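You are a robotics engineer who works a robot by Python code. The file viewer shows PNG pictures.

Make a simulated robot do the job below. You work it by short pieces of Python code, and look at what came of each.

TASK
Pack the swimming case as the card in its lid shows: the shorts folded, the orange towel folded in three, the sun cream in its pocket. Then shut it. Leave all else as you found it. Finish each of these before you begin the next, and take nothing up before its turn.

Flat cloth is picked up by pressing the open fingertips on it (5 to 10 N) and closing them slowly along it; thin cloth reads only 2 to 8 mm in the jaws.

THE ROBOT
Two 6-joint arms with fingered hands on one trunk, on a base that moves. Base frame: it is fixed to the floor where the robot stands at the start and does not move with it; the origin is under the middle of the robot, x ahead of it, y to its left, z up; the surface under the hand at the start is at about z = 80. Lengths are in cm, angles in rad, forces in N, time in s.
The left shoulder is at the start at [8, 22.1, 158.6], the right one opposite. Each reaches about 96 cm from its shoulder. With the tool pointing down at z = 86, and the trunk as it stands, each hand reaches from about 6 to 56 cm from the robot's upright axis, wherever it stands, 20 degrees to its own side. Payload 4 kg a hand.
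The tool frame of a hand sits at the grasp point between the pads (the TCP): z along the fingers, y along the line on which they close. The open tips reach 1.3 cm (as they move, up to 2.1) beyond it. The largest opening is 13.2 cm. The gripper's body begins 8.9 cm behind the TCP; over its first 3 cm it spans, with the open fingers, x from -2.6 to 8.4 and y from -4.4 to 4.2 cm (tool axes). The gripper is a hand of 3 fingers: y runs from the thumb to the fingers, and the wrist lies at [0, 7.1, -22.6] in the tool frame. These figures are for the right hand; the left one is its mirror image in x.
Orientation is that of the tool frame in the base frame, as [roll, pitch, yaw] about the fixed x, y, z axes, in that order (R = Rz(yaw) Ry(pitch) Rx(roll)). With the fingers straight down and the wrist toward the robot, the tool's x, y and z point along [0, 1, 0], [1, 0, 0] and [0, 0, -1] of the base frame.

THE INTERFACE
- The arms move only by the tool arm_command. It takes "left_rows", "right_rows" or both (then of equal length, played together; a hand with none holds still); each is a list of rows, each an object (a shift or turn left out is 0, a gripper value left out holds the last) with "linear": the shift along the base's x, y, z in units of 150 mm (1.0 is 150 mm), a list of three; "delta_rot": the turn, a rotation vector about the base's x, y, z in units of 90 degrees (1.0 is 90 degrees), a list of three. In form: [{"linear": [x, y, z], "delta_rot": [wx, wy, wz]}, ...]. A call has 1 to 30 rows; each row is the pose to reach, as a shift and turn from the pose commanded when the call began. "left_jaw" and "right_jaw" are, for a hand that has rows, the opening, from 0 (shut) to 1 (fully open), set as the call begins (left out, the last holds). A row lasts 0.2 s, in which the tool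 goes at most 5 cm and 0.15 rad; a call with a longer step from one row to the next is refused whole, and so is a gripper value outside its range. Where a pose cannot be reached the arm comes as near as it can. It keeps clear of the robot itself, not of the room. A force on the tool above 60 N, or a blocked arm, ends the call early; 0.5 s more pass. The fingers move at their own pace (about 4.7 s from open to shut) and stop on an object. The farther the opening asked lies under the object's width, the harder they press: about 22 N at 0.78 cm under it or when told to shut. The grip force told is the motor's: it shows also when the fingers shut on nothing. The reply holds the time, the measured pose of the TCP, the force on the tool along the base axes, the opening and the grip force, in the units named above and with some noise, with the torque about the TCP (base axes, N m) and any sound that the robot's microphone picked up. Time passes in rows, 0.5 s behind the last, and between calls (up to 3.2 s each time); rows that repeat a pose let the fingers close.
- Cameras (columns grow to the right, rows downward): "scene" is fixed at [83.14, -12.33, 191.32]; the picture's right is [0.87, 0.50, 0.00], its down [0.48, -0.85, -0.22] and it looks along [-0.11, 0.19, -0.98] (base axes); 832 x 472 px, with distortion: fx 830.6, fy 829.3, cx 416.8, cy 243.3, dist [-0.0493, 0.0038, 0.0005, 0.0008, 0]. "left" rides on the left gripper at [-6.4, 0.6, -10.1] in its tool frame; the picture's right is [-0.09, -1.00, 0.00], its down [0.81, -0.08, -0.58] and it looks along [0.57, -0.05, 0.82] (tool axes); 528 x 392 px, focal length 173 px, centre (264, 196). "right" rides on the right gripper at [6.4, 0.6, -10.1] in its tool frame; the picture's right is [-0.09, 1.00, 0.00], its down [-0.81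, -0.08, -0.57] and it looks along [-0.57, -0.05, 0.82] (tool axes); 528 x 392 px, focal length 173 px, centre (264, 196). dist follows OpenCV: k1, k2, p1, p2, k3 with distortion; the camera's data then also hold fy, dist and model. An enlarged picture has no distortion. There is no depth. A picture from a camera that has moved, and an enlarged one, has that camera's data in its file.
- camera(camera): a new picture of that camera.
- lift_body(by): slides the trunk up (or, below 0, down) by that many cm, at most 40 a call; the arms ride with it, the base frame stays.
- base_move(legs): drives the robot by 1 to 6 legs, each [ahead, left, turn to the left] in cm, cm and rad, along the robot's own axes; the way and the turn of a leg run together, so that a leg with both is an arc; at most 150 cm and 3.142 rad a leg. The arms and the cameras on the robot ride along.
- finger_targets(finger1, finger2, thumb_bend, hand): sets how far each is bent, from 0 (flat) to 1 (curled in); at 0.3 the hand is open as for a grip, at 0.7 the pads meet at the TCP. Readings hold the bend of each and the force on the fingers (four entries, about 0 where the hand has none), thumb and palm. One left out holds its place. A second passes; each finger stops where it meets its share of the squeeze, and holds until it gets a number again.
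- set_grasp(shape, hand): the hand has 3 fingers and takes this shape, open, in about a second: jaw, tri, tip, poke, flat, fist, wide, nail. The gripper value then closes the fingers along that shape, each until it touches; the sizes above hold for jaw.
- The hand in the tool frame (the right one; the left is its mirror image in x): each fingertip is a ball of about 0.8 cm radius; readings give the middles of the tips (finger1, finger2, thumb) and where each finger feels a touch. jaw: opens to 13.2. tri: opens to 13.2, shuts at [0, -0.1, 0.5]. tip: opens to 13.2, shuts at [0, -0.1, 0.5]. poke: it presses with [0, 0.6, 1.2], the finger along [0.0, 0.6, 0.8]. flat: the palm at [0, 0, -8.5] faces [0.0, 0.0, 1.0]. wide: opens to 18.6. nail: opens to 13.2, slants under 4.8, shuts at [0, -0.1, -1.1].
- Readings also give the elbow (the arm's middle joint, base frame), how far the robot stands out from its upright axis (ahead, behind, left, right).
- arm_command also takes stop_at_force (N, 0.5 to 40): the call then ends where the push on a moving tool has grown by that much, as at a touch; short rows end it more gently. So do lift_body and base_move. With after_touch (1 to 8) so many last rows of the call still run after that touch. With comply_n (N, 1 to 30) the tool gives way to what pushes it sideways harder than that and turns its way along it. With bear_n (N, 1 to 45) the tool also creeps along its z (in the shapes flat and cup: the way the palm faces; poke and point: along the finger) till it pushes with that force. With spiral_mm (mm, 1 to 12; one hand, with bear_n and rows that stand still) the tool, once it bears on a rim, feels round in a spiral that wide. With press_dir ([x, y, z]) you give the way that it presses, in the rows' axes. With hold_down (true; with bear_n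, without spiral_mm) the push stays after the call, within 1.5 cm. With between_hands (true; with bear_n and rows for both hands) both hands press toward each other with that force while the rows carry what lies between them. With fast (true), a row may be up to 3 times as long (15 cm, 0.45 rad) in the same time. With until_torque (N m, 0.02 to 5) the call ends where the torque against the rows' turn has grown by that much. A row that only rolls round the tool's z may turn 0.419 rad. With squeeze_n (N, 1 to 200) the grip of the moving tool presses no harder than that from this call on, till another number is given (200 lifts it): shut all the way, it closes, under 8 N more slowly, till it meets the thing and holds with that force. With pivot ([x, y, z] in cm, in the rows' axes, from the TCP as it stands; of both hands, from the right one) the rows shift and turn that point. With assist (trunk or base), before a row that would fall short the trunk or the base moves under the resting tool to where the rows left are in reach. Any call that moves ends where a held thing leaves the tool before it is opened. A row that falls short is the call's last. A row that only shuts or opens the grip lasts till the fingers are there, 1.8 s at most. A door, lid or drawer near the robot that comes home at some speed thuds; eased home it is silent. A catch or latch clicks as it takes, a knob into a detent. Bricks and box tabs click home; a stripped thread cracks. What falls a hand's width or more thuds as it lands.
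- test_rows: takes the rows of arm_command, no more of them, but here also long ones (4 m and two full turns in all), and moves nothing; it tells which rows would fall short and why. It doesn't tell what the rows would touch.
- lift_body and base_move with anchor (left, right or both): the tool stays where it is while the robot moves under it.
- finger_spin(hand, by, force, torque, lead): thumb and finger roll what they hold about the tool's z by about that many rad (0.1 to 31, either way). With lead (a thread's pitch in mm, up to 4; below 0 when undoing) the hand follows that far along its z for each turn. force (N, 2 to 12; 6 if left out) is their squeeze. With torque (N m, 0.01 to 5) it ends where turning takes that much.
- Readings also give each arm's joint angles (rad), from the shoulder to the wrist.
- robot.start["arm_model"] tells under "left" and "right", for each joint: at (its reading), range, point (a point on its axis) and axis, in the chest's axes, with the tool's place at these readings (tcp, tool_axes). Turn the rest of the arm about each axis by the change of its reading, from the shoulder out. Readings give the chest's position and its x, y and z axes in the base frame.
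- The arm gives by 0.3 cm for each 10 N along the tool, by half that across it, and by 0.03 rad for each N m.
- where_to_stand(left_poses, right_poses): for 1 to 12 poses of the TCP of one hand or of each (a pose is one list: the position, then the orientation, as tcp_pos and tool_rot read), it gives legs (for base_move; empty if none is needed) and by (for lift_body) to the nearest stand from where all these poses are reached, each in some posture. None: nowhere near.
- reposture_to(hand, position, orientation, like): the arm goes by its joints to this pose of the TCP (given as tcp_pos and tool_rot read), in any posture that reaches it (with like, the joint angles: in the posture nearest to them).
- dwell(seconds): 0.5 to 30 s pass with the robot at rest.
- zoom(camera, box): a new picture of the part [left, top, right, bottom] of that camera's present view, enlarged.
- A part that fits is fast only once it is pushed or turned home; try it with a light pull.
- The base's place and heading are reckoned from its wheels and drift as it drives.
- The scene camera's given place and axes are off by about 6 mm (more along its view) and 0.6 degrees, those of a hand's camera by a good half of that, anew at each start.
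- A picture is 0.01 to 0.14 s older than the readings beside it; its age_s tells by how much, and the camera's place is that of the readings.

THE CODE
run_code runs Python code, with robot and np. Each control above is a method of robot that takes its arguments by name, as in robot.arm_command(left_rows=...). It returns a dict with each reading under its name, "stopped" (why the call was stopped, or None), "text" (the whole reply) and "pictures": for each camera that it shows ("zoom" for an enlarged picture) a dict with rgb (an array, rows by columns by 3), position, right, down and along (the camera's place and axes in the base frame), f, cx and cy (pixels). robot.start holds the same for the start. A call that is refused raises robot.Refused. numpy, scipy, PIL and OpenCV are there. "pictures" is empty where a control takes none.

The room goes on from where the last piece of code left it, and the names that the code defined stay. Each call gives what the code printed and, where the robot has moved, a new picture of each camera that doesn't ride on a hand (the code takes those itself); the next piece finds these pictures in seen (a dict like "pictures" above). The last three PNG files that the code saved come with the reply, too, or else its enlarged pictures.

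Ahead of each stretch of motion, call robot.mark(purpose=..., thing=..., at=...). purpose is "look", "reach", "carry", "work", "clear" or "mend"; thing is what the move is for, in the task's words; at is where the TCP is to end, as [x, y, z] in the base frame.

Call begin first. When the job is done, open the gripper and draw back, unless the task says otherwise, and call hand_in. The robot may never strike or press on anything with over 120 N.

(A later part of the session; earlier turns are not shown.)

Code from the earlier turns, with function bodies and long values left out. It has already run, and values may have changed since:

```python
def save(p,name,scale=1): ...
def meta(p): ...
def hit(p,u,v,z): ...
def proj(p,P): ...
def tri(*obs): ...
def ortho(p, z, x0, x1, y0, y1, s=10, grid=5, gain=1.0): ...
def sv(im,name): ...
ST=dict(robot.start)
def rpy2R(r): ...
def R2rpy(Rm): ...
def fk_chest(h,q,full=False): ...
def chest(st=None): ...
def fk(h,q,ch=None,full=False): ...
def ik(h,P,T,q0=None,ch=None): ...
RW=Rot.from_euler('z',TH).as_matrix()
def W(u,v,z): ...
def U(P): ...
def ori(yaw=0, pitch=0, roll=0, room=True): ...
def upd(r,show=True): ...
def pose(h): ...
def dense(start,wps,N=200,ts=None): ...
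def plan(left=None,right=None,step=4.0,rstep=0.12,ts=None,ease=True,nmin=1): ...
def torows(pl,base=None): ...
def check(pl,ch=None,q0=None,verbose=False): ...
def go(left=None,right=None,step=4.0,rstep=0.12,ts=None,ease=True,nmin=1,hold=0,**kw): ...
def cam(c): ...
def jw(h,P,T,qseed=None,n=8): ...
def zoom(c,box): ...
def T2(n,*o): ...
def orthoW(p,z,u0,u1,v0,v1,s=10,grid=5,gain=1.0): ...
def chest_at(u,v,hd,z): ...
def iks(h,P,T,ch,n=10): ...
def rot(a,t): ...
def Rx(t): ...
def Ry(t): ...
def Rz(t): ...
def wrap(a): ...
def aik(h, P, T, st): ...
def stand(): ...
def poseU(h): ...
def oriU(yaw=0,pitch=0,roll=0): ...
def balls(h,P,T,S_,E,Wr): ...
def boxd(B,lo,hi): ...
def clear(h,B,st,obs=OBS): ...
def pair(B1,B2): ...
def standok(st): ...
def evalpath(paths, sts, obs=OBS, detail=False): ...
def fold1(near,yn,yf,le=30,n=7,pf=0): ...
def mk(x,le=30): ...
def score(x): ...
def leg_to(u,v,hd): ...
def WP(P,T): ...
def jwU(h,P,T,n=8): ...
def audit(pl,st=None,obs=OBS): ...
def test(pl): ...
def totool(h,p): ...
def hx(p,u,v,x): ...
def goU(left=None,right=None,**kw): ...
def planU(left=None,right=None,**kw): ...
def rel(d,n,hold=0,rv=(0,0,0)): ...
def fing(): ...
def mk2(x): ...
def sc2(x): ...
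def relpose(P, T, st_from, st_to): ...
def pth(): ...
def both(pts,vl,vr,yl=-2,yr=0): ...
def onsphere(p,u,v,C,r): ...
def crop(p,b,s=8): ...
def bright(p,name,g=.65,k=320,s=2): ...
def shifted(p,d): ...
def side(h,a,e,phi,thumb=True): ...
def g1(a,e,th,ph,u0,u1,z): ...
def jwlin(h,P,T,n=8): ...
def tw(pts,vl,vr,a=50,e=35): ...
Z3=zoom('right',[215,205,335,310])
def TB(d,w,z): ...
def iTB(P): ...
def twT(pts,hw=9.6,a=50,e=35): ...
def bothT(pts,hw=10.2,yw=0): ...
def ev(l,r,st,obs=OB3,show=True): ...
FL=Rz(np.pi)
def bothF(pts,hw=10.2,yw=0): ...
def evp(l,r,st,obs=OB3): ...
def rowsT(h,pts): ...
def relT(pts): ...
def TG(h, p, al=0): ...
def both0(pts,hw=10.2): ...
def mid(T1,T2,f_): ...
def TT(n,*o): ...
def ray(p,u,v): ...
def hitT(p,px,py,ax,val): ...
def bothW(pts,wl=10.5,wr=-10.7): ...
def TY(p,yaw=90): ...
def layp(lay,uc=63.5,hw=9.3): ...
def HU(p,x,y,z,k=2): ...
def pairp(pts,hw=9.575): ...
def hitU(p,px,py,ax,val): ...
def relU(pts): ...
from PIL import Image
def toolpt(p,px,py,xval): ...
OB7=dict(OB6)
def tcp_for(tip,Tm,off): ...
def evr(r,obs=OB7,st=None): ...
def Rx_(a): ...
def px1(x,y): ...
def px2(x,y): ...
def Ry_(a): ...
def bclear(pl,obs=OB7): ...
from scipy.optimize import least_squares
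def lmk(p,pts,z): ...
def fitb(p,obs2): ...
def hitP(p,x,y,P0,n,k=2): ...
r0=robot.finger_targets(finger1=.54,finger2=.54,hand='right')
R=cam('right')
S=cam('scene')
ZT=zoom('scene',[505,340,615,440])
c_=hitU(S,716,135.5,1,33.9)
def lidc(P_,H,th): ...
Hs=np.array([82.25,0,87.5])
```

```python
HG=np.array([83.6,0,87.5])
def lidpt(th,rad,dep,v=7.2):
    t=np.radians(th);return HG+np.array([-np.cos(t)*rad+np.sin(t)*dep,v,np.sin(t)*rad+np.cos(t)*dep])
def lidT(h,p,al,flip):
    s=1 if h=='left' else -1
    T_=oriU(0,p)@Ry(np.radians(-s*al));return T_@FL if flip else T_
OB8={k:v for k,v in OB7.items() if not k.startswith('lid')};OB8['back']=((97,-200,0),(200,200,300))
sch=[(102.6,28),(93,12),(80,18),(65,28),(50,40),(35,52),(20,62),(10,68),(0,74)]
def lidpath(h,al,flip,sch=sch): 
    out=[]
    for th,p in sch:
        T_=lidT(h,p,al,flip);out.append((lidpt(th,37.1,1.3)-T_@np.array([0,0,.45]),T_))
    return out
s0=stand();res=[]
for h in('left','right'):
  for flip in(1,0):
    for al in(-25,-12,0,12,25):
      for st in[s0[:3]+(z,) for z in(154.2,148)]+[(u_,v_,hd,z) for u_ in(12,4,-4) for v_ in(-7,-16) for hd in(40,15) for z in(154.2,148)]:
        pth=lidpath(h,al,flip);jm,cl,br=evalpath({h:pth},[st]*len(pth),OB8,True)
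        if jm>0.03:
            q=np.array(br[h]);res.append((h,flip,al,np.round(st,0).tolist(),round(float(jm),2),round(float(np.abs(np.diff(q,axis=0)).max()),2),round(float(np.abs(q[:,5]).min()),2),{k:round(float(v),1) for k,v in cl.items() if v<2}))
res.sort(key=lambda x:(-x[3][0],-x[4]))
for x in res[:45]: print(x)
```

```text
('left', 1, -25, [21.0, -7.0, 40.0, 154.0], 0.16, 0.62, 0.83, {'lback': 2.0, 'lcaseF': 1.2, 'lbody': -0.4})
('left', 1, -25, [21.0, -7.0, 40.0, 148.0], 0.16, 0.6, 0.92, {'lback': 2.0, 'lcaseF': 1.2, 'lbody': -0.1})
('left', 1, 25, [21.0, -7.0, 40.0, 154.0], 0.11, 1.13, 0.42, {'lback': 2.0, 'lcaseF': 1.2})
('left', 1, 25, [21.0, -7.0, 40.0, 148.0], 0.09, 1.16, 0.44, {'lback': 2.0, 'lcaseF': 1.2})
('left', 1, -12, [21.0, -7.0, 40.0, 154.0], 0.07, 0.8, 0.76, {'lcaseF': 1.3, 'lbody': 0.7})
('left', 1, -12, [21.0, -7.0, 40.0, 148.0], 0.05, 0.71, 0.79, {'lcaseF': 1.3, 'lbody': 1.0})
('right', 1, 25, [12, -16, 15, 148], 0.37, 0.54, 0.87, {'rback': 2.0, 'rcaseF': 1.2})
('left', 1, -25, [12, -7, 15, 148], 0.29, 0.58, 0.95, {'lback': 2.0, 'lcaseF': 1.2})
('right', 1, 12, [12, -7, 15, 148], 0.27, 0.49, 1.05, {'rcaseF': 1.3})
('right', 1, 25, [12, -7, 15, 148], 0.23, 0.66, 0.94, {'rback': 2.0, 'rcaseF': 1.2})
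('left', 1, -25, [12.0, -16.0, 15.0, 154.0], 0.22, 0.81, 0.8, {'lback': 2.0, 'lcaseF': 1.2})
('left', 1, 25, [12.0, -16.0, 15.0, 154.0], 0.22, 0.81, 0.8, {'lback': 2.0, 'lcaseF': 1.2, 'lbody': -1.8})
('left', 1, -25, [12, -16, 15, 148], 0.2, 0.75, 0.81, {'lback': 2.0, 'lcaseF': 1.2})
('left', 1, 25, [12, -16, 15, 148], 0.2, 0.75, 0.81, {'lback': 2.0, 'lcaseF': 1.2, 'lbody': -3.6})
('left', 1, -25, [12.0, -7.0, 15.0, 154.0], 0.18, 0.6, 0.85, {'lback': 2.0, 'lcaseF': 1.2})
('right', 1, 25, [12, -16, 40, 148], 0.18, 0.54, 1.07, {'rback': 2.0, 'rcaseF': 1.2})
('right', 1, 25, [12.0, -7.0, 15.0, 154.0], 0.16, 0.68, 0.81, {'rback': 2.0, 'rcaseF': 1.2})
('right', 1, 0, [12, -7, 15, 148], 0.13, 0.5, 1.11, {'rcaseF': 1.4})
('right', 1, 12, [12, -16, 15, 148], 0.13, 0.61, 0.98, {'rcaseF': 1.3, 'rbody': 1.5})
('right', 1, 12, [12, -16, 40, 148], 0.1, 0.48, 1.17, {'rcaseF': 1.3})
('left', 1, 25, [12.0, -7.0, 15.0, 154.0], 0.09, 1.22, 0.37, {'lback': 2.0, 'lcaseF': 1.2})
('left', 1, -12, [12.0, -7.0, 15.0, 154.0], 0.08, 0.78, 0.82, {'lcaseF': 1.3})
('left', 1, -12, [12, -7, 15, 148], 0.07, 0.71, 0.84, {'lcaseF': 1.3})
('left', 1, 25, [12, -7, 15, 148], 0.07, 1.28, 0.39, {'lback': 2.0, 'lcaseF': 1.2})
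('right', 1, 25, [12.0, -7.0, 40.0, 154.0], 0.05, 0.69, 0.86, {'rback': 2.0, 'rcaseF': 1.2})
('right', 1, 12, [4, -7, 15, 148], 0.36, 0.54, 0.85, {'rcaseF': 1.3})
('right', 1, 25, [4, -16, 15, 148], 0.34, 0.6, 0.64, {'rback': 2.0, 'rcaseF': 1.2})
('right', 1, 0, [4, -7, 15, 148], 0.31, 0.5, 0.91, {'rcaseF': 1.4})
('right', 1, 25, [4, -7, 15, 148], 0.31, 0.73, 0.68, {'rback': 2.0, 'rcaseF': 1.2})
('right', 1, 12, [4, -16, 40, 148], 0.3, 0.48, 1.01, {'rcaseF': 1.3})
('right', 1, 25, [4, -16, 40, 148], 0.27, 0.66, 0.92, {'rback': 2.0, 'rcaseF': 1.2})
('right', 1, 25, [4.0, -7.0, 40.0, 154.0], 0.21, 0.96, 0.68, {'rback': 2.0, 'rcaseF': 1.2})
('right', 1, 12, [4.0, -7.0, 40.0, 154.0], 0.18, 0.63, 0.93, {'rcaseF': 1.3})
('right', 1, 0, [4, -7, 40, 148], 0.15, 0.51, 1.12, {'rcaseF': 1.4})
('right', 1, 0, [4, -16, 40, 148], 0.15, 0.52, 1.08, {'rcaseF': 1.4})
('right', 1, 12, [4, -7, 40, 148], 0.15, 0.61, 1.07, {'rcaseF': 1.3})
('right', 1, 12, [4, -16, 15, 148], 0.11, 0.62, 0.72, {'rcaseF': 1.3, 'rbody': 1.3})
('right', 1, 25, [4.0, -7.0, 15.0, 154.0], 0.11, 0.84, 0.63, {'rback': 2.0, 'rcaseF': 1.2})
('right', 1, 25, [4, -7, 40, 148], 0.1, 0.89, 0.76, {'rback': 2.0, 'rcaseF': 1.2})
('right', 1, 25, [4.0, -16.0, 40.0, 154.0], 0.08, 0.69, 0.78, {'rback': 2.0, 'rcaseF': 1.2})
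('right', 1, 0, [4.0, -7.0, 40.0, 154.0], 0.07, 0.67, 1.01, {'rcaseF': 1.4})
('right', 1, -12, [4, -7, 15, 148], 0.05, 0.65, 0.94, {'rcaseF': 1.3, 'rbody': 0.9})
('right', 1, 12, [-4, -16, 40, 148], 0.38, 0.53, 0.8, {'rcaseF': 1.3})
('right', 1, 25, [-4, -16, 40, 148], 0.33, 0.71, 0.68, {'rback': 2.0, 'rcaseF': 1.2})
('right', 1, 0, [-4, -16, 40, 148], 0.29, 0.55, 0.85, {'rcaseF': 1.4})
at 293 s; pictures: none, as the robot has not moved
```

```python
sch=[(102.6,28),(90,5),(80,13),(65,25),(50,37),(35,49),(20,60),(10,66),(0,72)]
res=[]
for al in(0,6,12):
  for u_ in(8,4,0,-4):
    for v_ in(-5,-9,-13):
      for hd in(40,30,20):
        st=(u_,v_,hd,154.2);pth=lidpath('right',al,1,sch);jm,cl,br=evalpath({'right':pth},[st]*len(pth),OB8,True)
        if jm>0.05: res.append((round(float(jm),2),al,st,{k:round(float(v),1) for k,v in cl.items() if v<4}))
res.sort(key=lambda x:-x[0])
for x in res[:30]: print(x)
```

```text
(0.3, 12, (0, -9, 40, 154.2), {'rback': 2.2, 'rcaseF': 1.4})
(0.29, 12, (4, -5, 30, 154.2), {'rback': 2.2, 'rcaseF': 1.4})
(0.29, 12, (0, -5, 30, 154.2), {'rback': 2.2, 'rcaseF': 1.4})
(0.29, 12, (-4, -9, 40, 154.2), {'rback': 2.2, 'rcaseF': 1.4})
(0.28, 12, (-4, -5, 30, 154.2), {'rback': 2.2, 'rcaseF': 1.4})
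(0.25, 6, (0, -5, 30, 154.2), {'rback': 2.2, 'rcaseF': 1.4})
(0.24, 6, (0, -9, 40, 154.2), {'rback': 2.2, 'rcaseF': 1.4})
(0.24, 12, (0, -5, 40, 154.2), {'rback': 2.2, 'rcaseF': 1.4})
(0.23, 12, (8, -5, 20, 154.2), {'rback': 2.2, 'rcaseF': 1.4})
(0.23, 12, (-4, -5, 40, 154.2), {'rback': 2.2, 'rcaseF': 1.4})
(0.22, 6, (4, -5, 30, 154.2), {'rback': 2.2, 'rcaseF': 1.4})
(0.22, 6, (0, -5, 40, 154.2), {'rback': 2.2, 'rcaseF': 1.4})
(0.22, 6, (-4, -5, 40, 154.2), {'rback': 2.2, 'rcaseF': 1.4})
(0.22, 12, (4, -5, 20, 154.2), {'rback': 2.2, 'rcaseF': 1.4})
(0.22, 12, (4, -9, 40, 154.2), {'rback': 2.2, 'rcaseF': 1.4})
(0.21, 0, (-4, -5, 40, 154.2), {'rback': 2.2, 'rcaseF': 1.4})
(0.21, 6, (-4, -5, 30, 154.2), {'rback': 2.2, 'rcaseF': 1.4})
(0.21, 6, (-4, -9, 40, 154.2), {'rback': 2.2, 'rcaseF': 1.4})
(0.21, 12, (4, -5, 40, 154.2), {'rback': 2.2, 'rcaseF': 1.4})
(0.2, 0, (0, -5, 40, 154.2), {'rback': 2.2, 'rcaseF': 1.4})
(0.18, 12, (8, -5, 30, 154.2), {'rback': 2.2, 'rcaseF': 1.4})
(0.18, 12, (4, -9, 30, 154.2), {'rback': 2.2, 'rcaseF': 1.4})
(0.18, 12, (0, -5, 20, 154.2), {'rback': 2.2, 'rcaseF': 1.4})
(0.17, 12, (8, -9, 30, 154.2), {'rback': 2.2, 'rcaseF': 1.4, 'rbody': 3.9})
(0.16, 0, (4, -5, 30, 154.2), {'rback': 2.2, 'rcaseF': 1.4, 'rbody': 3.9})
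(0.16, 6, (4, -5, 40, 154.2), {'rback': 2.2, 'rcaseF': 1.4})
(0.16, 6, (4, -9, 40, 154.2), {'rback': 2.2, 'rcaseF': 1.4})
(0.16, 12, (0, -9, 30, 154.2), {'rback': 2.2, 'rcaseF': 1.4})
(0.15, 0, (0, -5, 30, 154.2), {'rback': 2.2, 'rcaseF': 1.4, 'rbody': 3.9})
(0.15, 12, (4, -13, 40, 154.2), {'rback': 2.2, 'rcaseF': 1.4, 'rbody': 3.9})
at 293 s; pictures: none, as the robot has not moved
```

```python
Tk=lidT('right',28,8,1);Pk=np.array([87.5,7.2,128.5])
Tc=poseU('right')[1]
r=[((79.6,24.3,91.5),Tc),((78,19,102),mid(Tc,Tk,.4)),((80.5,11,119),mid(Tc,Tk,.85)),(Pk,Tk)]
l=[((52,19,93.5),TY(18,88)),((44,22,97),TY(30,76)),((35,26,99.5),TY(37,62)),((31,27.5,100),TY(38,55))]
pl=planU(left=l,right=r,step=4,rstep=.12);audit(pl,obs=OB7);ok=test(pl)
pp={h:[(U(P[i]),RW.T@Rr[i].as_matrix()) for i in range(len(P))] for h,(P,Rr) in pl.items()}
ev(pp['left'],pp['right'],stand(),OB7)
s0=stand();sts=[(s0[0]+(0-s0[0])*f_,s0[1]+(-8-s0[1])*f_,s0[2],s0[3]) for f_ in np.linspace(0,1,5)]
jm,cl,br=evalpath({'right':[(Pk,Tk)]*5,'left':[relpose(*l[-1],s0,x) for x in sts]},sts,OB7,True);print(jm,{k:round(float(v),1) for k,v in cl.items() if v<7},br['right'])
```

```text
rows 13 joint margin 0.18 {'lcaseF': 4.8, 'ldiv': 5.8, 'lbody': 5.2, 'rcaseB': 2.9, 'rlid1': 0.5, 'rlid2': 2.7, 'rlid3': 3.2, 'rpdiv': 4.3, 'pair': 5.6}
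in reach
(np.float64(21.25633374715045), np.float64(-6.866904370220464), np.float64(39.7596647790485), 154.19) 0.18 {'lcaseF': 4.8, 'ldiv': 5.8, 'lbody': 5.2, 'rcaseB': 2.9, 'rlid1': 0.5, 'rlid2': 2.7, 'rlid3': 3.2, 'rpdiv': 4.3, 'pair': 5.6}
[[-0.58  0.05  1.6   0.46 -1.7   1.5  -0.12  0.12  1.26 -0.58 -0.47 -1.63]
 [-0.6   0.02  1.67  0.39 -1.73  1.5  -0.15  0.06  1.45 -0.56 -0.61 -1.72]
 [-0.61 -0.02  1.74  0.34 -1.76  1.47 -0.17  0.01  1.62 -0.59 -0.74 -1.79]
 [-0.62 -0.08  1.82  0.29 -1.79  1.42 -0.18 -0.02  1.76 -0.61 -0.85 -1.87]
 [-0.62 -0.14  1.91  0.24 -1.81  1.37 -0.18 -0.03  1.87 -0.62 -0.95 -1.97]
 [-0.63 -0.21  1.98  0.19 -1.82  1.32 -0.18 -0.03  1.97 -0.62 -1.04 -2.06]
 [-0.62 -0.27  2.05  0.15 -1.83  1.25 -0.17 -0.02  2.06 -0.62 -1.12 -2.16]
 [-0.6  -0.34  2.12  0.12 -1.83  1.16 -0.15 -0.    2.14 -0.62 -1.19 -2.27]
 [-0.56 -0.42  2.19  0.09 -1.81  1.06 -0.14  0.03  2.21 -0.63 -1.26 -2.37]
 [-0.51 -0.5   2.24  0.06 -1.79  0.95 -0.11  0.09  2.26 -0.61 -1.32 -2.48]
 [-0.44 -0.57  2.29  0.04 -1.75  0.81 -0.05  0.16  2.27 -0.57 -1.37 -2.57]
 [-0.34 -0.64  2.33  0.02 -1.72  0.65  0.    0.24  2.26 -0.53 -1.4  -2.66]
 [-0.28 -0.68  2.34  0.02 -1.7   0.55  0.03  0.28  2.24 -0.52 -1.41 -2.7 ]]
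0.22089808568695002 {'rlid3': 4.2, 'lbody': 6.0} [[0.03, 0.28, 0.0, 2.24, -0.52, -1.41, -2.7], [0.1, 0.37, 0.0, 2.1, -0.46, -1.34, -2.71], [0.16, 0.46, 0.0, 1.93, -0.41, -1.26, -2.72], [0.21, 0.56, 0.0, 1.76, -0.37, -1.17, -2.72], [0.25, 0.67, 0.0, 1.55, -0.35, -1.08, -2.71]]
at 293 s; pictures: scene
```

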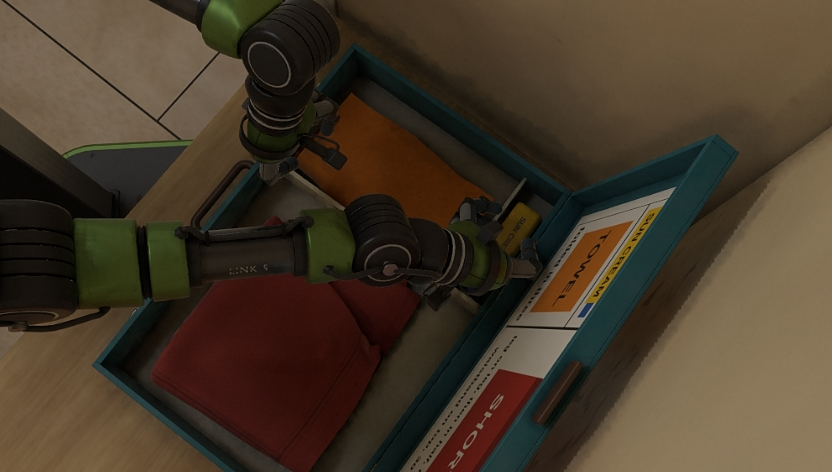

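```python
robot.mark(purpose='reach',thing='swimming case: the tab of its lid',at=W(*Pk).round(1).tolist())
r_=goU(left=l,right=r,step=4,rstep=.12)
S=cam('scene');bright(zoom('scene',[60,20,620,472]),'z2.png')
leg=leg_to(0,-8,stand()[2]);print(leg)
r_=upd(robot.base_move(legs=[leg],anchor='right'));print(stand())
R=cam('right');bright(R,'r.png');S=cam('scene')
```

```text
t=295.9 stopped=None
 left uvz=[ 31.02  27.56 100.02] F=[0.9, -0.1, 1.1] w=4.26 gf=0.0 q=[-0.31 -0.66  0.    2.34  0.02 -1.71  0.57]
 right uvz=[ 87.6    7.27 128.52] F=[-1.6, 0.8, 0.7] w=4.54 gf=0.0 q=[ 0.04  0.29  0.    2.24 -0.5  -1.41 -2.71]
 left joints allow a turn about the tool's z of: [3.84, -2.094]
 right joints allow a turn about the tool's z of: [1.047, -0.175]
[-17.065158077873104, 12.723836286815189, 0.0]
t=300.9 stopped=None
 left uvz=[  9.59  25.99 100.03] F=[0.6, -0.1, 0.0] w=4.26 gf=0.0 q=[-0.31 -0.66  0.    2.34  0.02 -1.71  0.58]
 right uvz=[ 87.44   6.88 128.41] F=[-1.3, 0.5, 0.4] w=4.54 gf=0.0 q=[ 0.26  0.68  0.    1.54 -0.34 -1.07 -2.72]
(np.float64(-0.4156108193631274), np.float64(-8.204521171087823), np.float64(39.64507322002233), 154.18)
at 301 s; pictures: scene, z2.png, r.png
```

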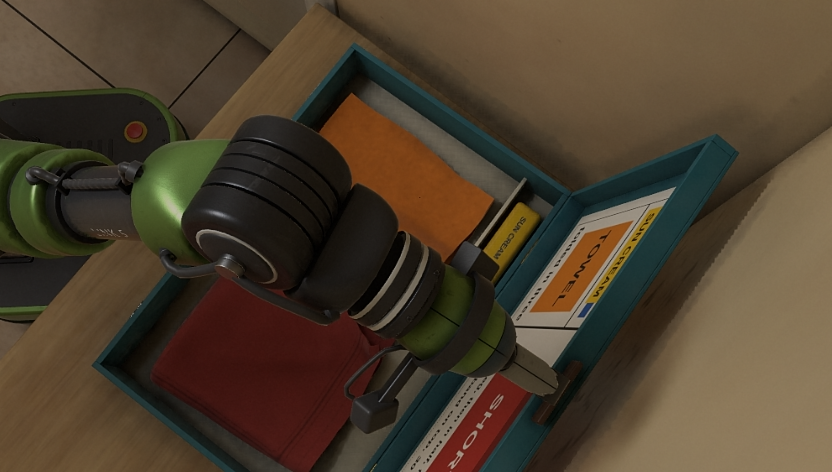

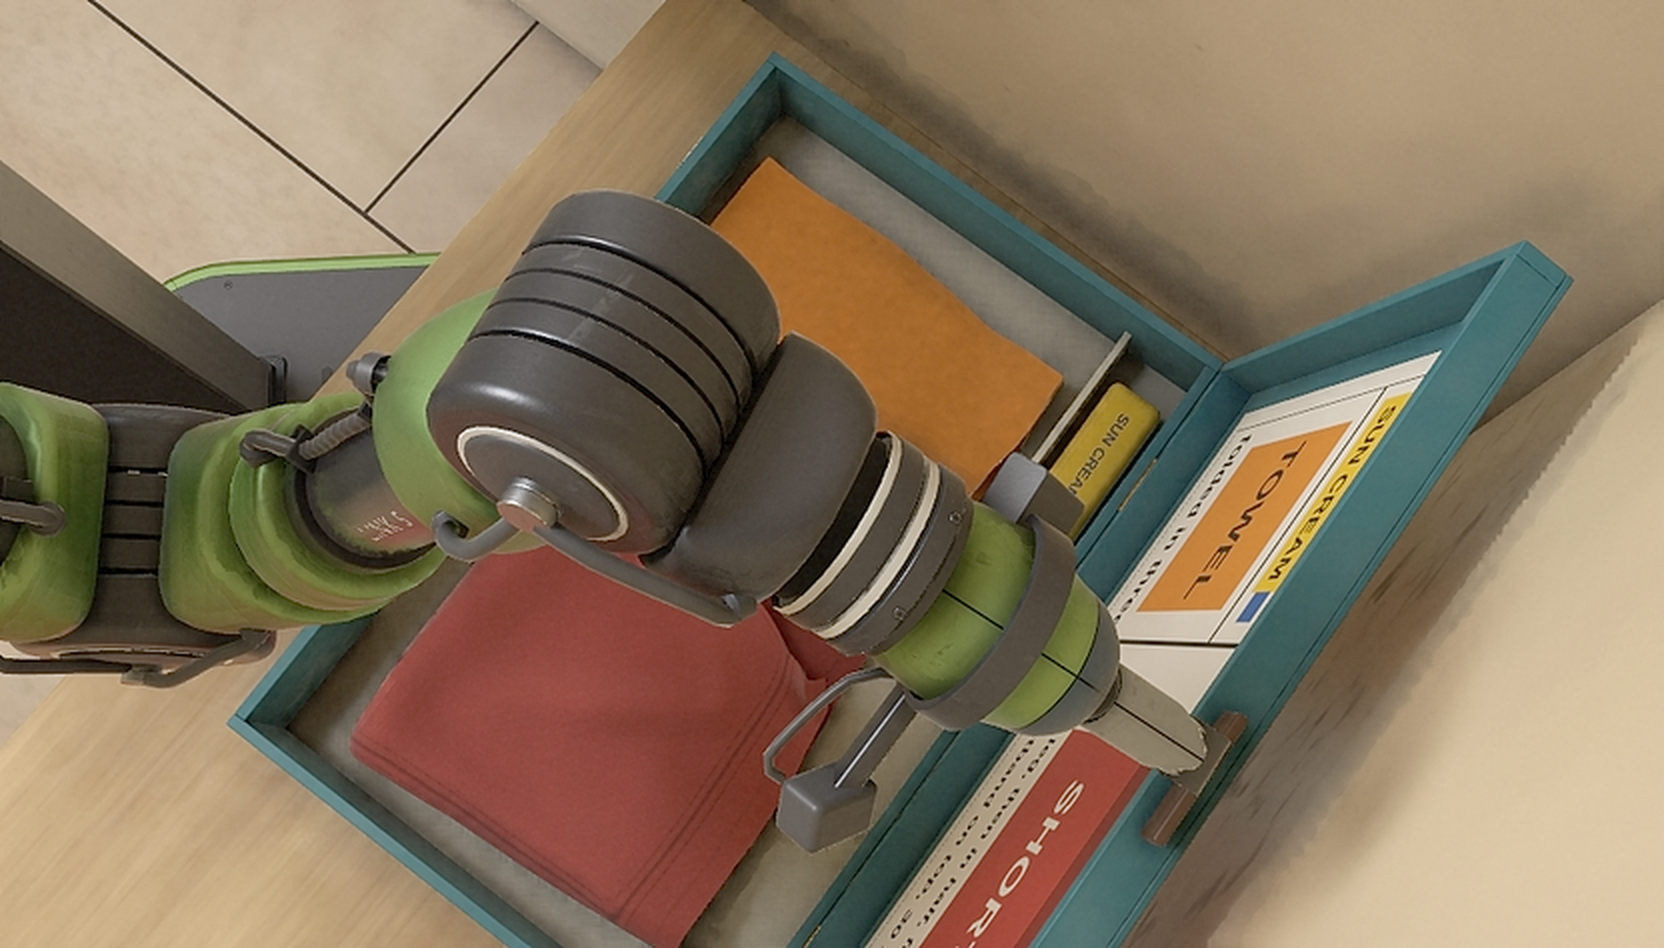

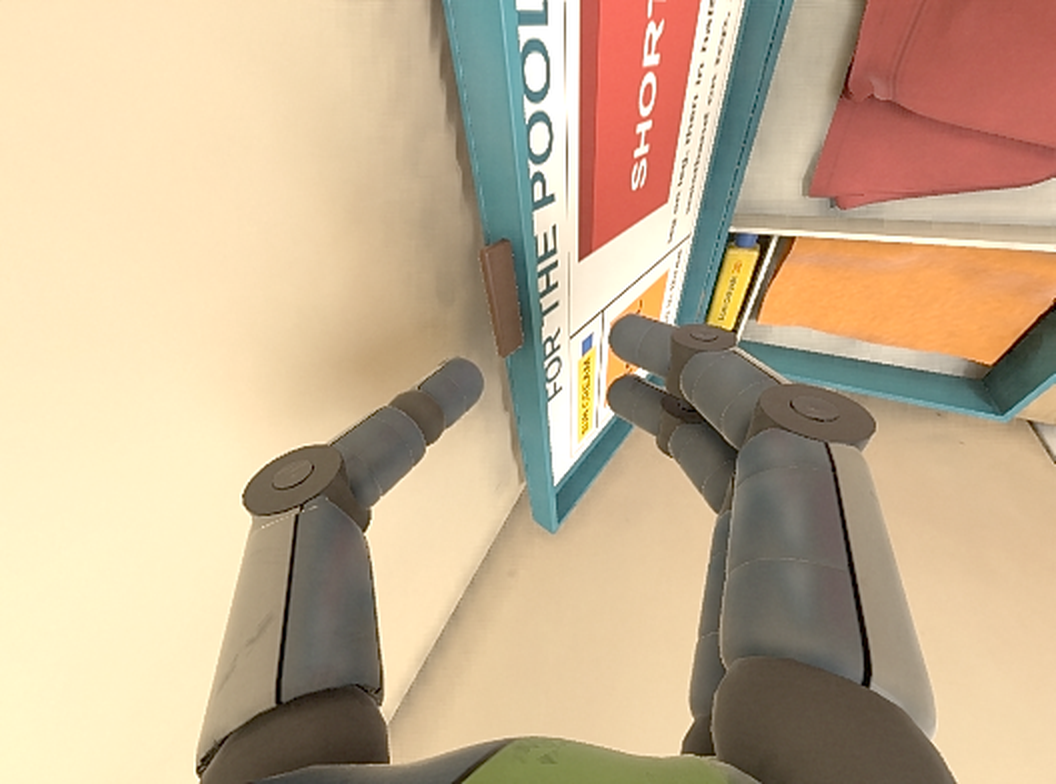

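```python
ZH=zoom('right',[205,105,305,195]);bright(ZH,'z1.png');ZC=zoom('right',[340,60,528,220]);bright(ZC,'z2.png')
print(U(R['position']))
print('front-left rim corner',HU(R,1004,421,87.3),'rim top-left corner',hitU(R,554/2,533/2,1,34.2).round(1),'divider/hinge',HU(R,731,228,86))
for z in(124,124.3): print('tab tip',z,HU(R,488,246,z),HU(R,505,358,z),'base',HU(R,510,238,z-2.3),HU(R,523,346,z-2.3))
print('wall corner',hitU(R,524/2,483/2,1,39).round(1))
```

```text
[ 82.7614216   -0.91038125 136.24      ]
front-left rim corner [47.6, 34.6, 87.3] rim top-left corner [ 90.4  34.2 122.2] divider/hinge [82.2, 15.6, 86.0]
tab tip 124 [91.5, 4.5, 124.0] [91.5, 10.5, 124.0] base [91.7, 5.0, 121.7] [91.7, 11.3, 121.7]
tab tip 124.3 [91.2, 4.3, 124.3] [91.3, 10.2, 124.3] base [91.6, 4.9, 122.0] [91.6, 11.0, 122.0]
wall corner [ 97.8  39.  115.8]
at 301 s; pictures: z1.png, z2.png
```

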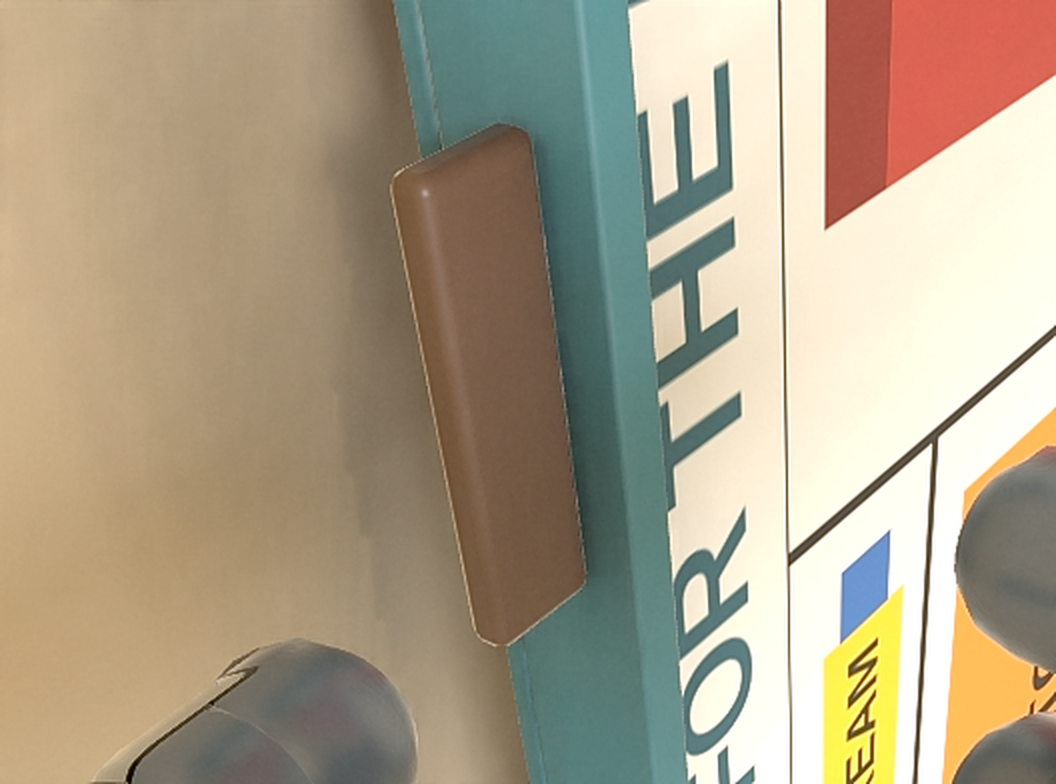

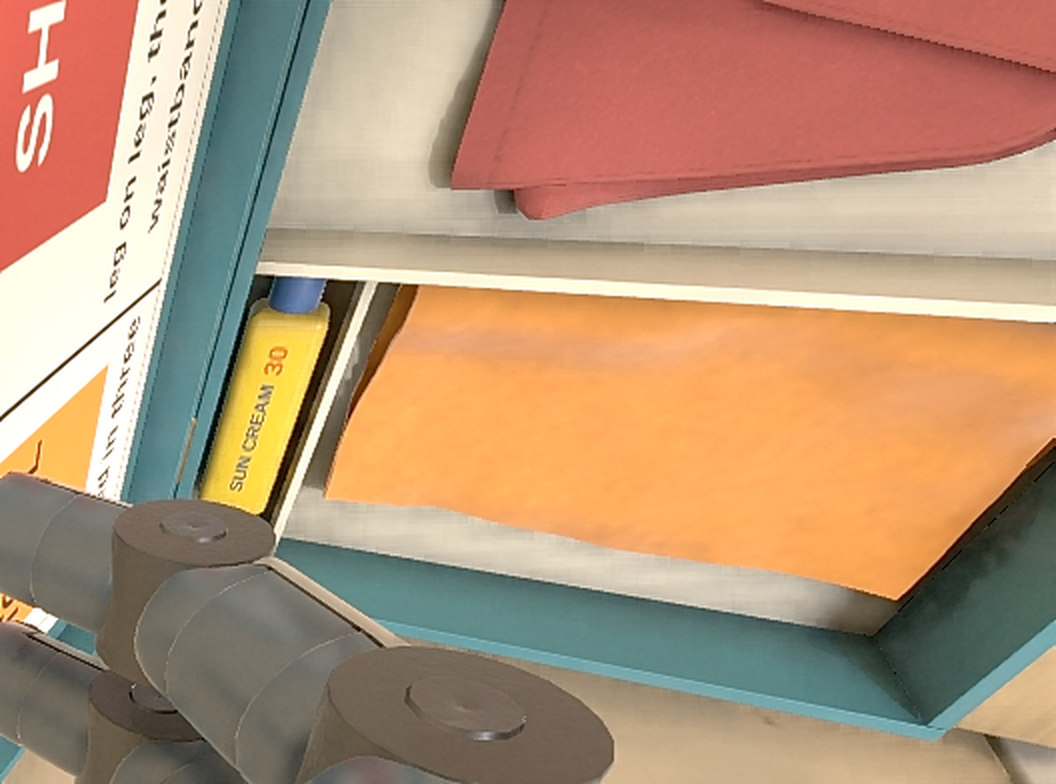

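```python
ob=np.array([(420,183),(529,126),(503,649),(587,585),(388,177),(474,640)])/2
def res(x):
    u_,v_,z_,h_,t_=x[:5];tl=np.radians(12.3);er=np.array([np.sin(tl),0,np.cos(tl)]);n_=np.array([np.cos(tl),0,-np.sin(tl)]);P0=np.array([u_,v_,z_]);ev_=np.array([0,6.0,0])
    Q=np.array([P0+er*h_,P0,P0+er*h_+ev_,P0+ev_,P0+er*h_+n_*t_,P0+er*h_+ev_+n_*t_])
    return (proj(ZH,Q@RW.T)-ob).ravel()
s_=least_squares(res,[91,4.5,122,2.2,.6]);print(s_.x.round(2),s_.fun.round(1))
n_=np.array([np.sin(np.radians(12.3)),0,np.cos(np.radians(12.3))])
print('lid wall: rim edge',hitP(ZH,612,360,s_.x[:3],n_),'back edge',hitP(ZH,403,60,s_.x[:3],n_))
print('hinge',HU(ZC,186,455,87.5),HU(ZC,300,0,87.5),'front rim',HU(ZC,935,740,87.3),'left floor corner',HU(ZC,876,635,80.7))
```

```text
[ 91.54   4.9  122.     1.7    0.47] [ 0.3  0.2  1.   0.4 -1.2  0.9 -1.   0.   0.3 -0.9  0.2 -0.6]
lid wall: rim edge [ 90.7   7.4 122.2] back edge [ 93.3   4.5 121.6]
hinge [83.1, 25.5, 87.5] [83.6, 4.9, 87.5] front rim [47.4, 34.6, 87.3] left floor corner [48.3, 33.6, 80.7]
at 301 s; pictures: none, as the robot has not moved
```

```python
HG=np.array([83.2,0,87.5]);VT=7.7
def lidpose(th,p,al,rad=36.5,dep=1.05):
    T_=lidT('right',p,al,1);return (lidpt(th,rad,dep,VT)-T_@np.array([0,0,.45]),T_)
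sch=[(88.5,2),(75,15),(60,30),(45,44),(30,58),(15,71),(6,78),(0,82)]
s0=stand()
for al in(3,6,9):
  for z in(150,148,146):
    st=s0[:3]+(z,);pth=[lidpose(th,p,al) for th,p in sch];jm,cl,br=evalpath({'right':pth},[st]*len(pth),OB8,True)
    print(al,z,round(jm,2),{k:round(float(v),1) for k,v in cl.items() if v<5},br['right'][0],br['right'][-1])
```

```text
3 150 0.12 {'rcaseF': 1.0, 'rbody': 4.4} [0.24, 0.9, 0.0, 1.31, -0.26, -1.51, -2.75] [-0.77, 0.09, 0.0, 0.63, -2.06, -1.89, -0.74]
3 148 0.18 {'rcaseF': 1.0} [0.24, 0.93, 0.0, 1.31, -0.26, -1.54, -2.76] [-0.77, 0.01, 0.0, 0.83, -2.09, -1.83, -0.85]
3 146 0.22 {'rcaseF': 1.0} [0.24, 0.96, 0.0, 1.31, -0.26, -1.57, -2.77] [-0.77, -0.05, 0.0, 0.98, -2.11, -1.79, -0.93]
6 150 0.16 {'rcaseF': 1.0} [0.26, 0.88, 0.0, 1.33, -0.21, -1.5, -2.74] [-0.76, 0.05, 0.0, 0.68, -2.1, -1.85, -0.73]
6 148 0.21 {'rcaseF': 1.0} [0.26, 0.91, 0.0, 1.34, -0.21, -1.54, -2.74] [-0.76, -0.03, 0.0, 0.87, -2.13, -1.79, -0.82]
6 146 0.25 {'rcaseF': 1.0} [0.26, 0.95, 0.0, 1.34, -0.21, -1.57, -2.75] [-0.76, -0.08, 0.0, 1.01, -2.14, -1.75, -0.9]
9 150 0.19 {'rcaseF': 1.0} [0.28, 0.87, 0.0, 1.36, -0.16, -1.49, -2.72] [-0.75, 0.01, 0.0, 0.73, -2.14, -1.81, -0.71]
9 148 0.25 {'rcaseF': 1.0} [0.28, 0.9, 0.0, 1.36, -0.16, -1.53, -2.73] [-0.75, -0.06, 0.0, 0.9, -2.16, -1.76, -0.79]
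9 146 0.26 {'rcaseF': 1.0} [0.28, 0.93, 0.0, 1.36, -0.16, -1.56, -2.73] [-0.75, -0.11, 0.0, 1.04, -2.17, -1.71, -0.86]
at 301 s; pictures: none, as the robot has not moved
```

```python
Th_=lidT('right',20,6,1);th_c=lidpt(102.3,36.7,2.75,VT);Ph=th_c-Th_@np.array([0,-2.6,.45]);print(th_c,Ph)
robot.mark(purpose='reach',thing='swimming case: the tab of its lid',at=W(*Ph).round(1).tolist())
r_=goU(right=[(Ph+[0,0,5.5],Th_)],step=1.5,rstep=.05,right_jaw=3.6/13.2)
r_=upd(robot.lift_body(by=-5.5,stop_at_force=5))
R=cam('right');bright(R,'r.png');P,T=poseU('right');print([lidc(P+T@np.array(t),HG,102.3) for t in ST['right_fingertips']],stand())
```

```text
[ 93.70509051   7.7        122.77173902] [ 91.10882376   7.65296219 122.30303185]
t=302.4 stopped=None
 left uvz=[  9.54  25.98 100.04] F=[0.4, -0.1, 0.0] w=4.26 gf=0.0 q=[-0.31 -0.67  0.    2.34  0.02 -1.71  0.58]
 right uvz=[ 91.03   7.64 127.86] F=[-1.1, 0.3, 0.4] w=3.76 gf=0.1 q=[ 0.28  0.85  0.    1.25 -0.32 -1.1  -2.71]
 right joints allow a turn about the tool's z of: [1.745, -0.175]
t=306.3 stopped=None
 left uvz=[ 9.57 25.98 94.58] F=[0.7, 0.7, 0.9] w=4.26 gf=0.0 q=[-0.31 -0.66  0.    2.34  0.02 -1.7   0.58]
 right uvz=[ 91.04   7.68 122.41] F=[-0.9, 0.2, 0.7] w=3.76 gf=0.0 q=[ 0.28  0.85  0.    1.25 -0.32 -1.1  -2.71]
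[array([33.88,  6.64, -1.64]), array([34.07,  8.98, -1.83]), array([36.97,  7.67,  2.72])] (np.float64(-0.41677752673412066), np.float64(-8.194589464592438), np.float64(39.64507322002233), 148.88)
at 306 s; pictures: scene, r.png
```

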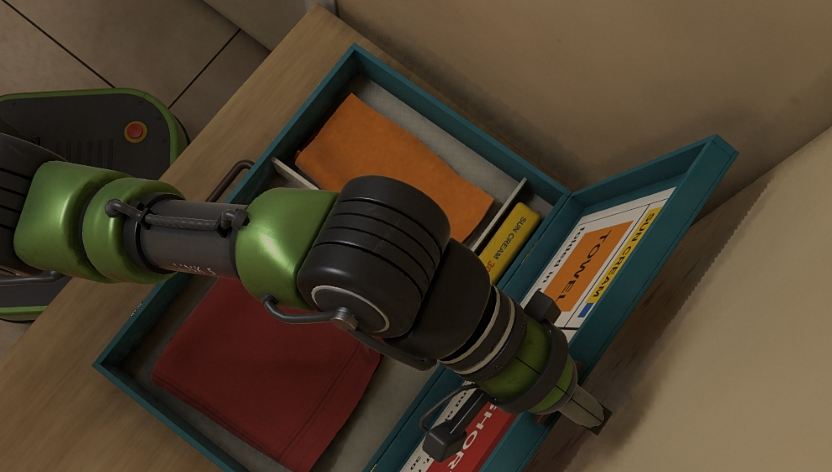

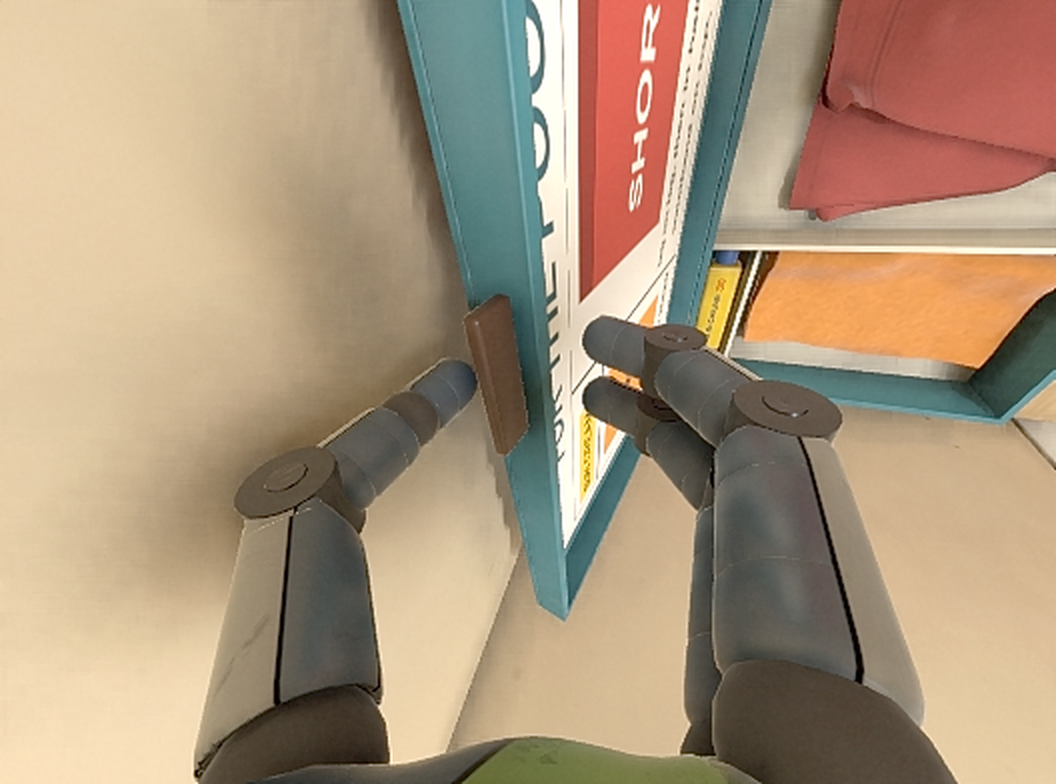

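```python
ZH2=zoom('right',[200,135,310,240]);bright(ZH2,'z1.png');Image.fromarray(np.asarray(ZH2['rgb']).astype('uint8')).resize((1056,784),Image.BICUBIC).save('z1.png')
print(ST['right_fingertips'])
```

```text
[[1.1, 2.58, 0.5], [-1.25, 2.64, 0.48], [0.04, -2.75, 0.32]]
at 306 s; pictures: z1.png
```

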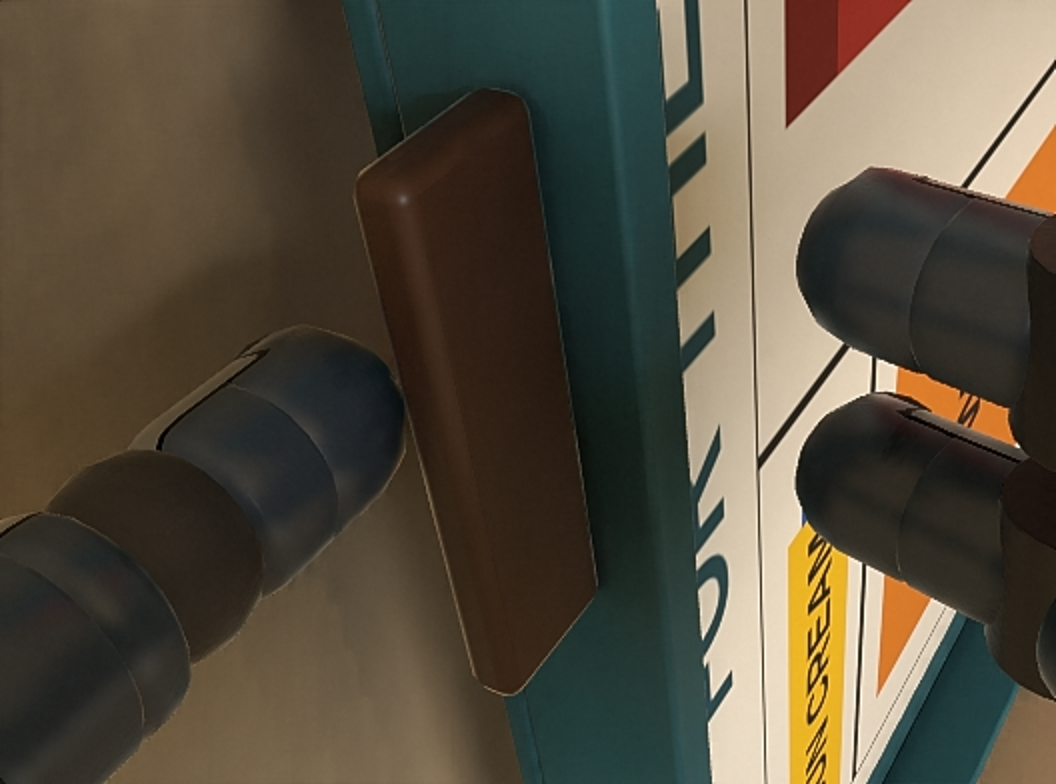

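```python
for nm,a_,b_ in(('top right',(420,183),(395,190)),('base right',(529,126),(525,92)),('top left',(503,649),(513,697)),('base left',(587,585),(598,590)),('back top right',(388,177),(352,183))):
    X,e=tri((ZH,a_[0]/2,a_[1]/2),(ZH2,b_[0]/2,b_[1]/2));print(nm,U(X).round(2),lidc(U(X),HG,102.3),e)
ob2=np.array([(395,190),(525,92),(513,697),(598,590),(352,183),(473,682)])/2
def res2(x):
    u_,v_,z_,h_,t_=x[:5];tl=np.radians(12.3);er=np.array([np.sin(tl),0,np.cos(tl)]);n_=np.array([np.cos(tl),0,-np.sin(tl)]);P0=np.array([u_,v_,z_]);ev_=np.array([0,x[5],0])
    Q=np.array([P0+er*h_,P0,P0+er*h_+ev_,P0+ev_,P0+er*h_+n_*t_,P0+er*h_+ev_+n_*t_])
    return np.r_[(proj(ZH,Q@RW.T)-ob).ravel(),(proj(ZH2,Q@RW.T)-ob2).ravel()]
s_=least_squares(res2,[91,4.5,122,2.2,.6,6]);print(s_.x.round(2),lidc(s_.x[:3],HG,102.3),np.abs(s_.fun).max().round(1))
```

```text
top right [ 91.94   4.92 123.65] [37.18  4.92  0.84] [0.03, 0.03]
base right [ 91.56   4.9  122.02] [35.51  4.9   0.82] [0.02, 0.02]
top left [ 91.84  10.82 123.71] [37.22 10.82  0.72] [0.02, 0.02]
base left [ 91.51  10.89 122.02] [35.5  10.89  0.76] [0.01, 0.01]
back top right [ 92.24   4.84 123.74] [37.34  4.84  1.12] [0.02, 0.02]
[ 91.53   4.9  122.04   1.71   0.45   5.97] [35.52  4.9   0.78] 2.4
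at 306 s; pictures: none, as the robot has not moved
```

```python
VT=7.85
def hookpose(th,p,rad=36.47,dep=2.1):
    T_=lidT('right',p,6,1);return (lidpt(th,rad,dep,VT)-T_@np.array([0.04,-2.75,.32]),T_)
r=[hookpose(102.3,19,36.55,2.5),hookpose(100,14),hookpose(96,6),hookpose(91,-3.5)]
pl=planU(right=r,step=1.3,rstep=.07);audit(pl,obs=OB8);ok=test(pl)
robot.mark(purpose='work',thing='swimming case: shut the lid',at=W(*r[-1][0]).round(1).tolist())
if ok: r_=goU(right=r,step=1.3,rstep=.07)
R=cam('right');bright(R,'r.png');print(ST['right_finger forces'])
```

```text
rows 8 joint margin 0.23 {'rback': 3.5}
in reach
t=309.5 stopped=None
 left uvz=[ 9.6  25.98 94.58] F=[0.5, 0.4, 0.8] w=4.26 gf=0.0 q=[-0.31 -0.66  0.    2.34  0.02 -1.7   0.58]
 right uvz=[ 83.2    7.79 124.39] F=[0.8, 0.3, -0.9] w=3.65 gf=0.1 q=[ 0.28  0.96  0.    1.24 -0.16 -1.57 -2.74]
 right_touch: [-, -, [0.02, -1.98, 0.57]]
 right joints allow a turn about the tool's z of: [1.396, -0.175]
[0.0, 0.0, 0.0, 0.0, 0.9, 0.0]
at 309 s; pictures: scene, r.png
```

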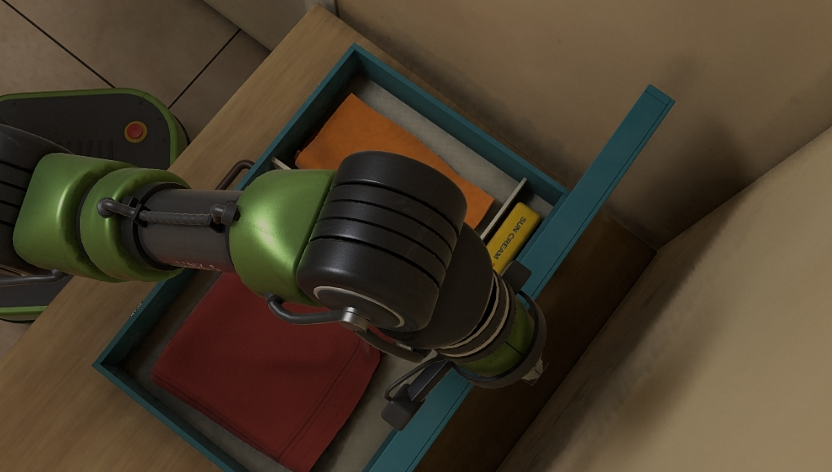

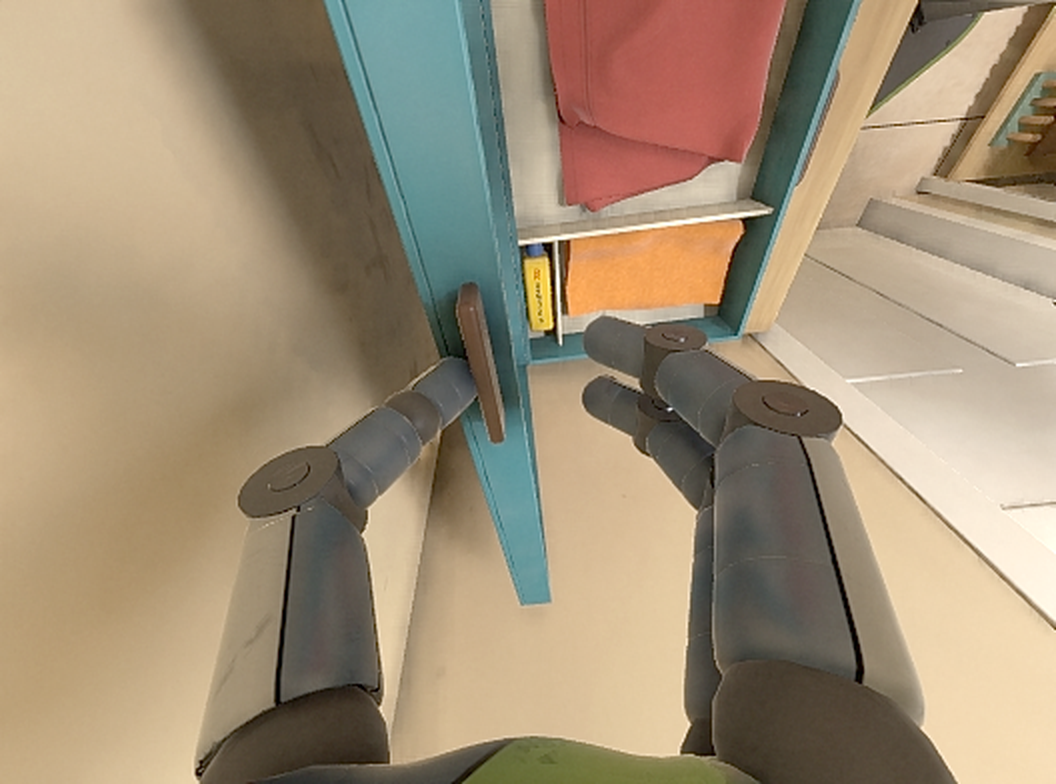

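```python
r_=upd(robot.arm_command(right_rows=relU([(0,0,0)]*6),right_jaw=0,squeeze_n=10))
R=cam('right');bright(R,'r.png');P,T=poseU('right');print(ST['right_finger forces'],ST['right_fingertips'],[lidc(P+T@np.array(t),HG,88.4) for t in ST['right_fingertips']])
Image.fromarray(np.clip(np.asarray(zoom('right',[200,135,330,240])['rgb']),0,255).astype('uint8')).resize((1056,784),Image.BICUBIC).save('z1.png')
```

```text
t=313.4 stopped=None
 left uvz=[ 9.57 25.97 94.58] F=[0.7, 0.3, 0.5] w=4.26 gf=0.0 q=[-0.31 -0.66  0.    2.34  0.02 -1.7   0.58]
 right uvz=[ 83.16   7.79 124.42] F=[-0.1, 0.1, -0.1] w=0.82 gf=9.6 q=[ 0.28  0.96  0.    1.24 -0.16 -1.57 -2.74]
 left_mean force: [0.65, 0.47, 0.7]
 right_mean force: [0.4, 0.18, -0.57]
 right_touch: [[1.1, -0.74, 0.19], [-1.2, -0.83, 0.3], [0.03, -1.45, 0.34]]
 right joints allow a turn about the tool's z of: [1.396, -0.175]
[3.6, 2.5, 0.0, 0.0, 6.1, 0.0] [[1.21, -0.2, 0.4], [-1.23, -0.18, 0.36], [-0.04, -2.09, 0.3]] [array([36.36,  6.63,  1.14]), array([36.67,  9.05,  1.15]), array([36.43,  7.86,  3.05])]
at 313 s; pictures: scene, r.png, z1.png
```

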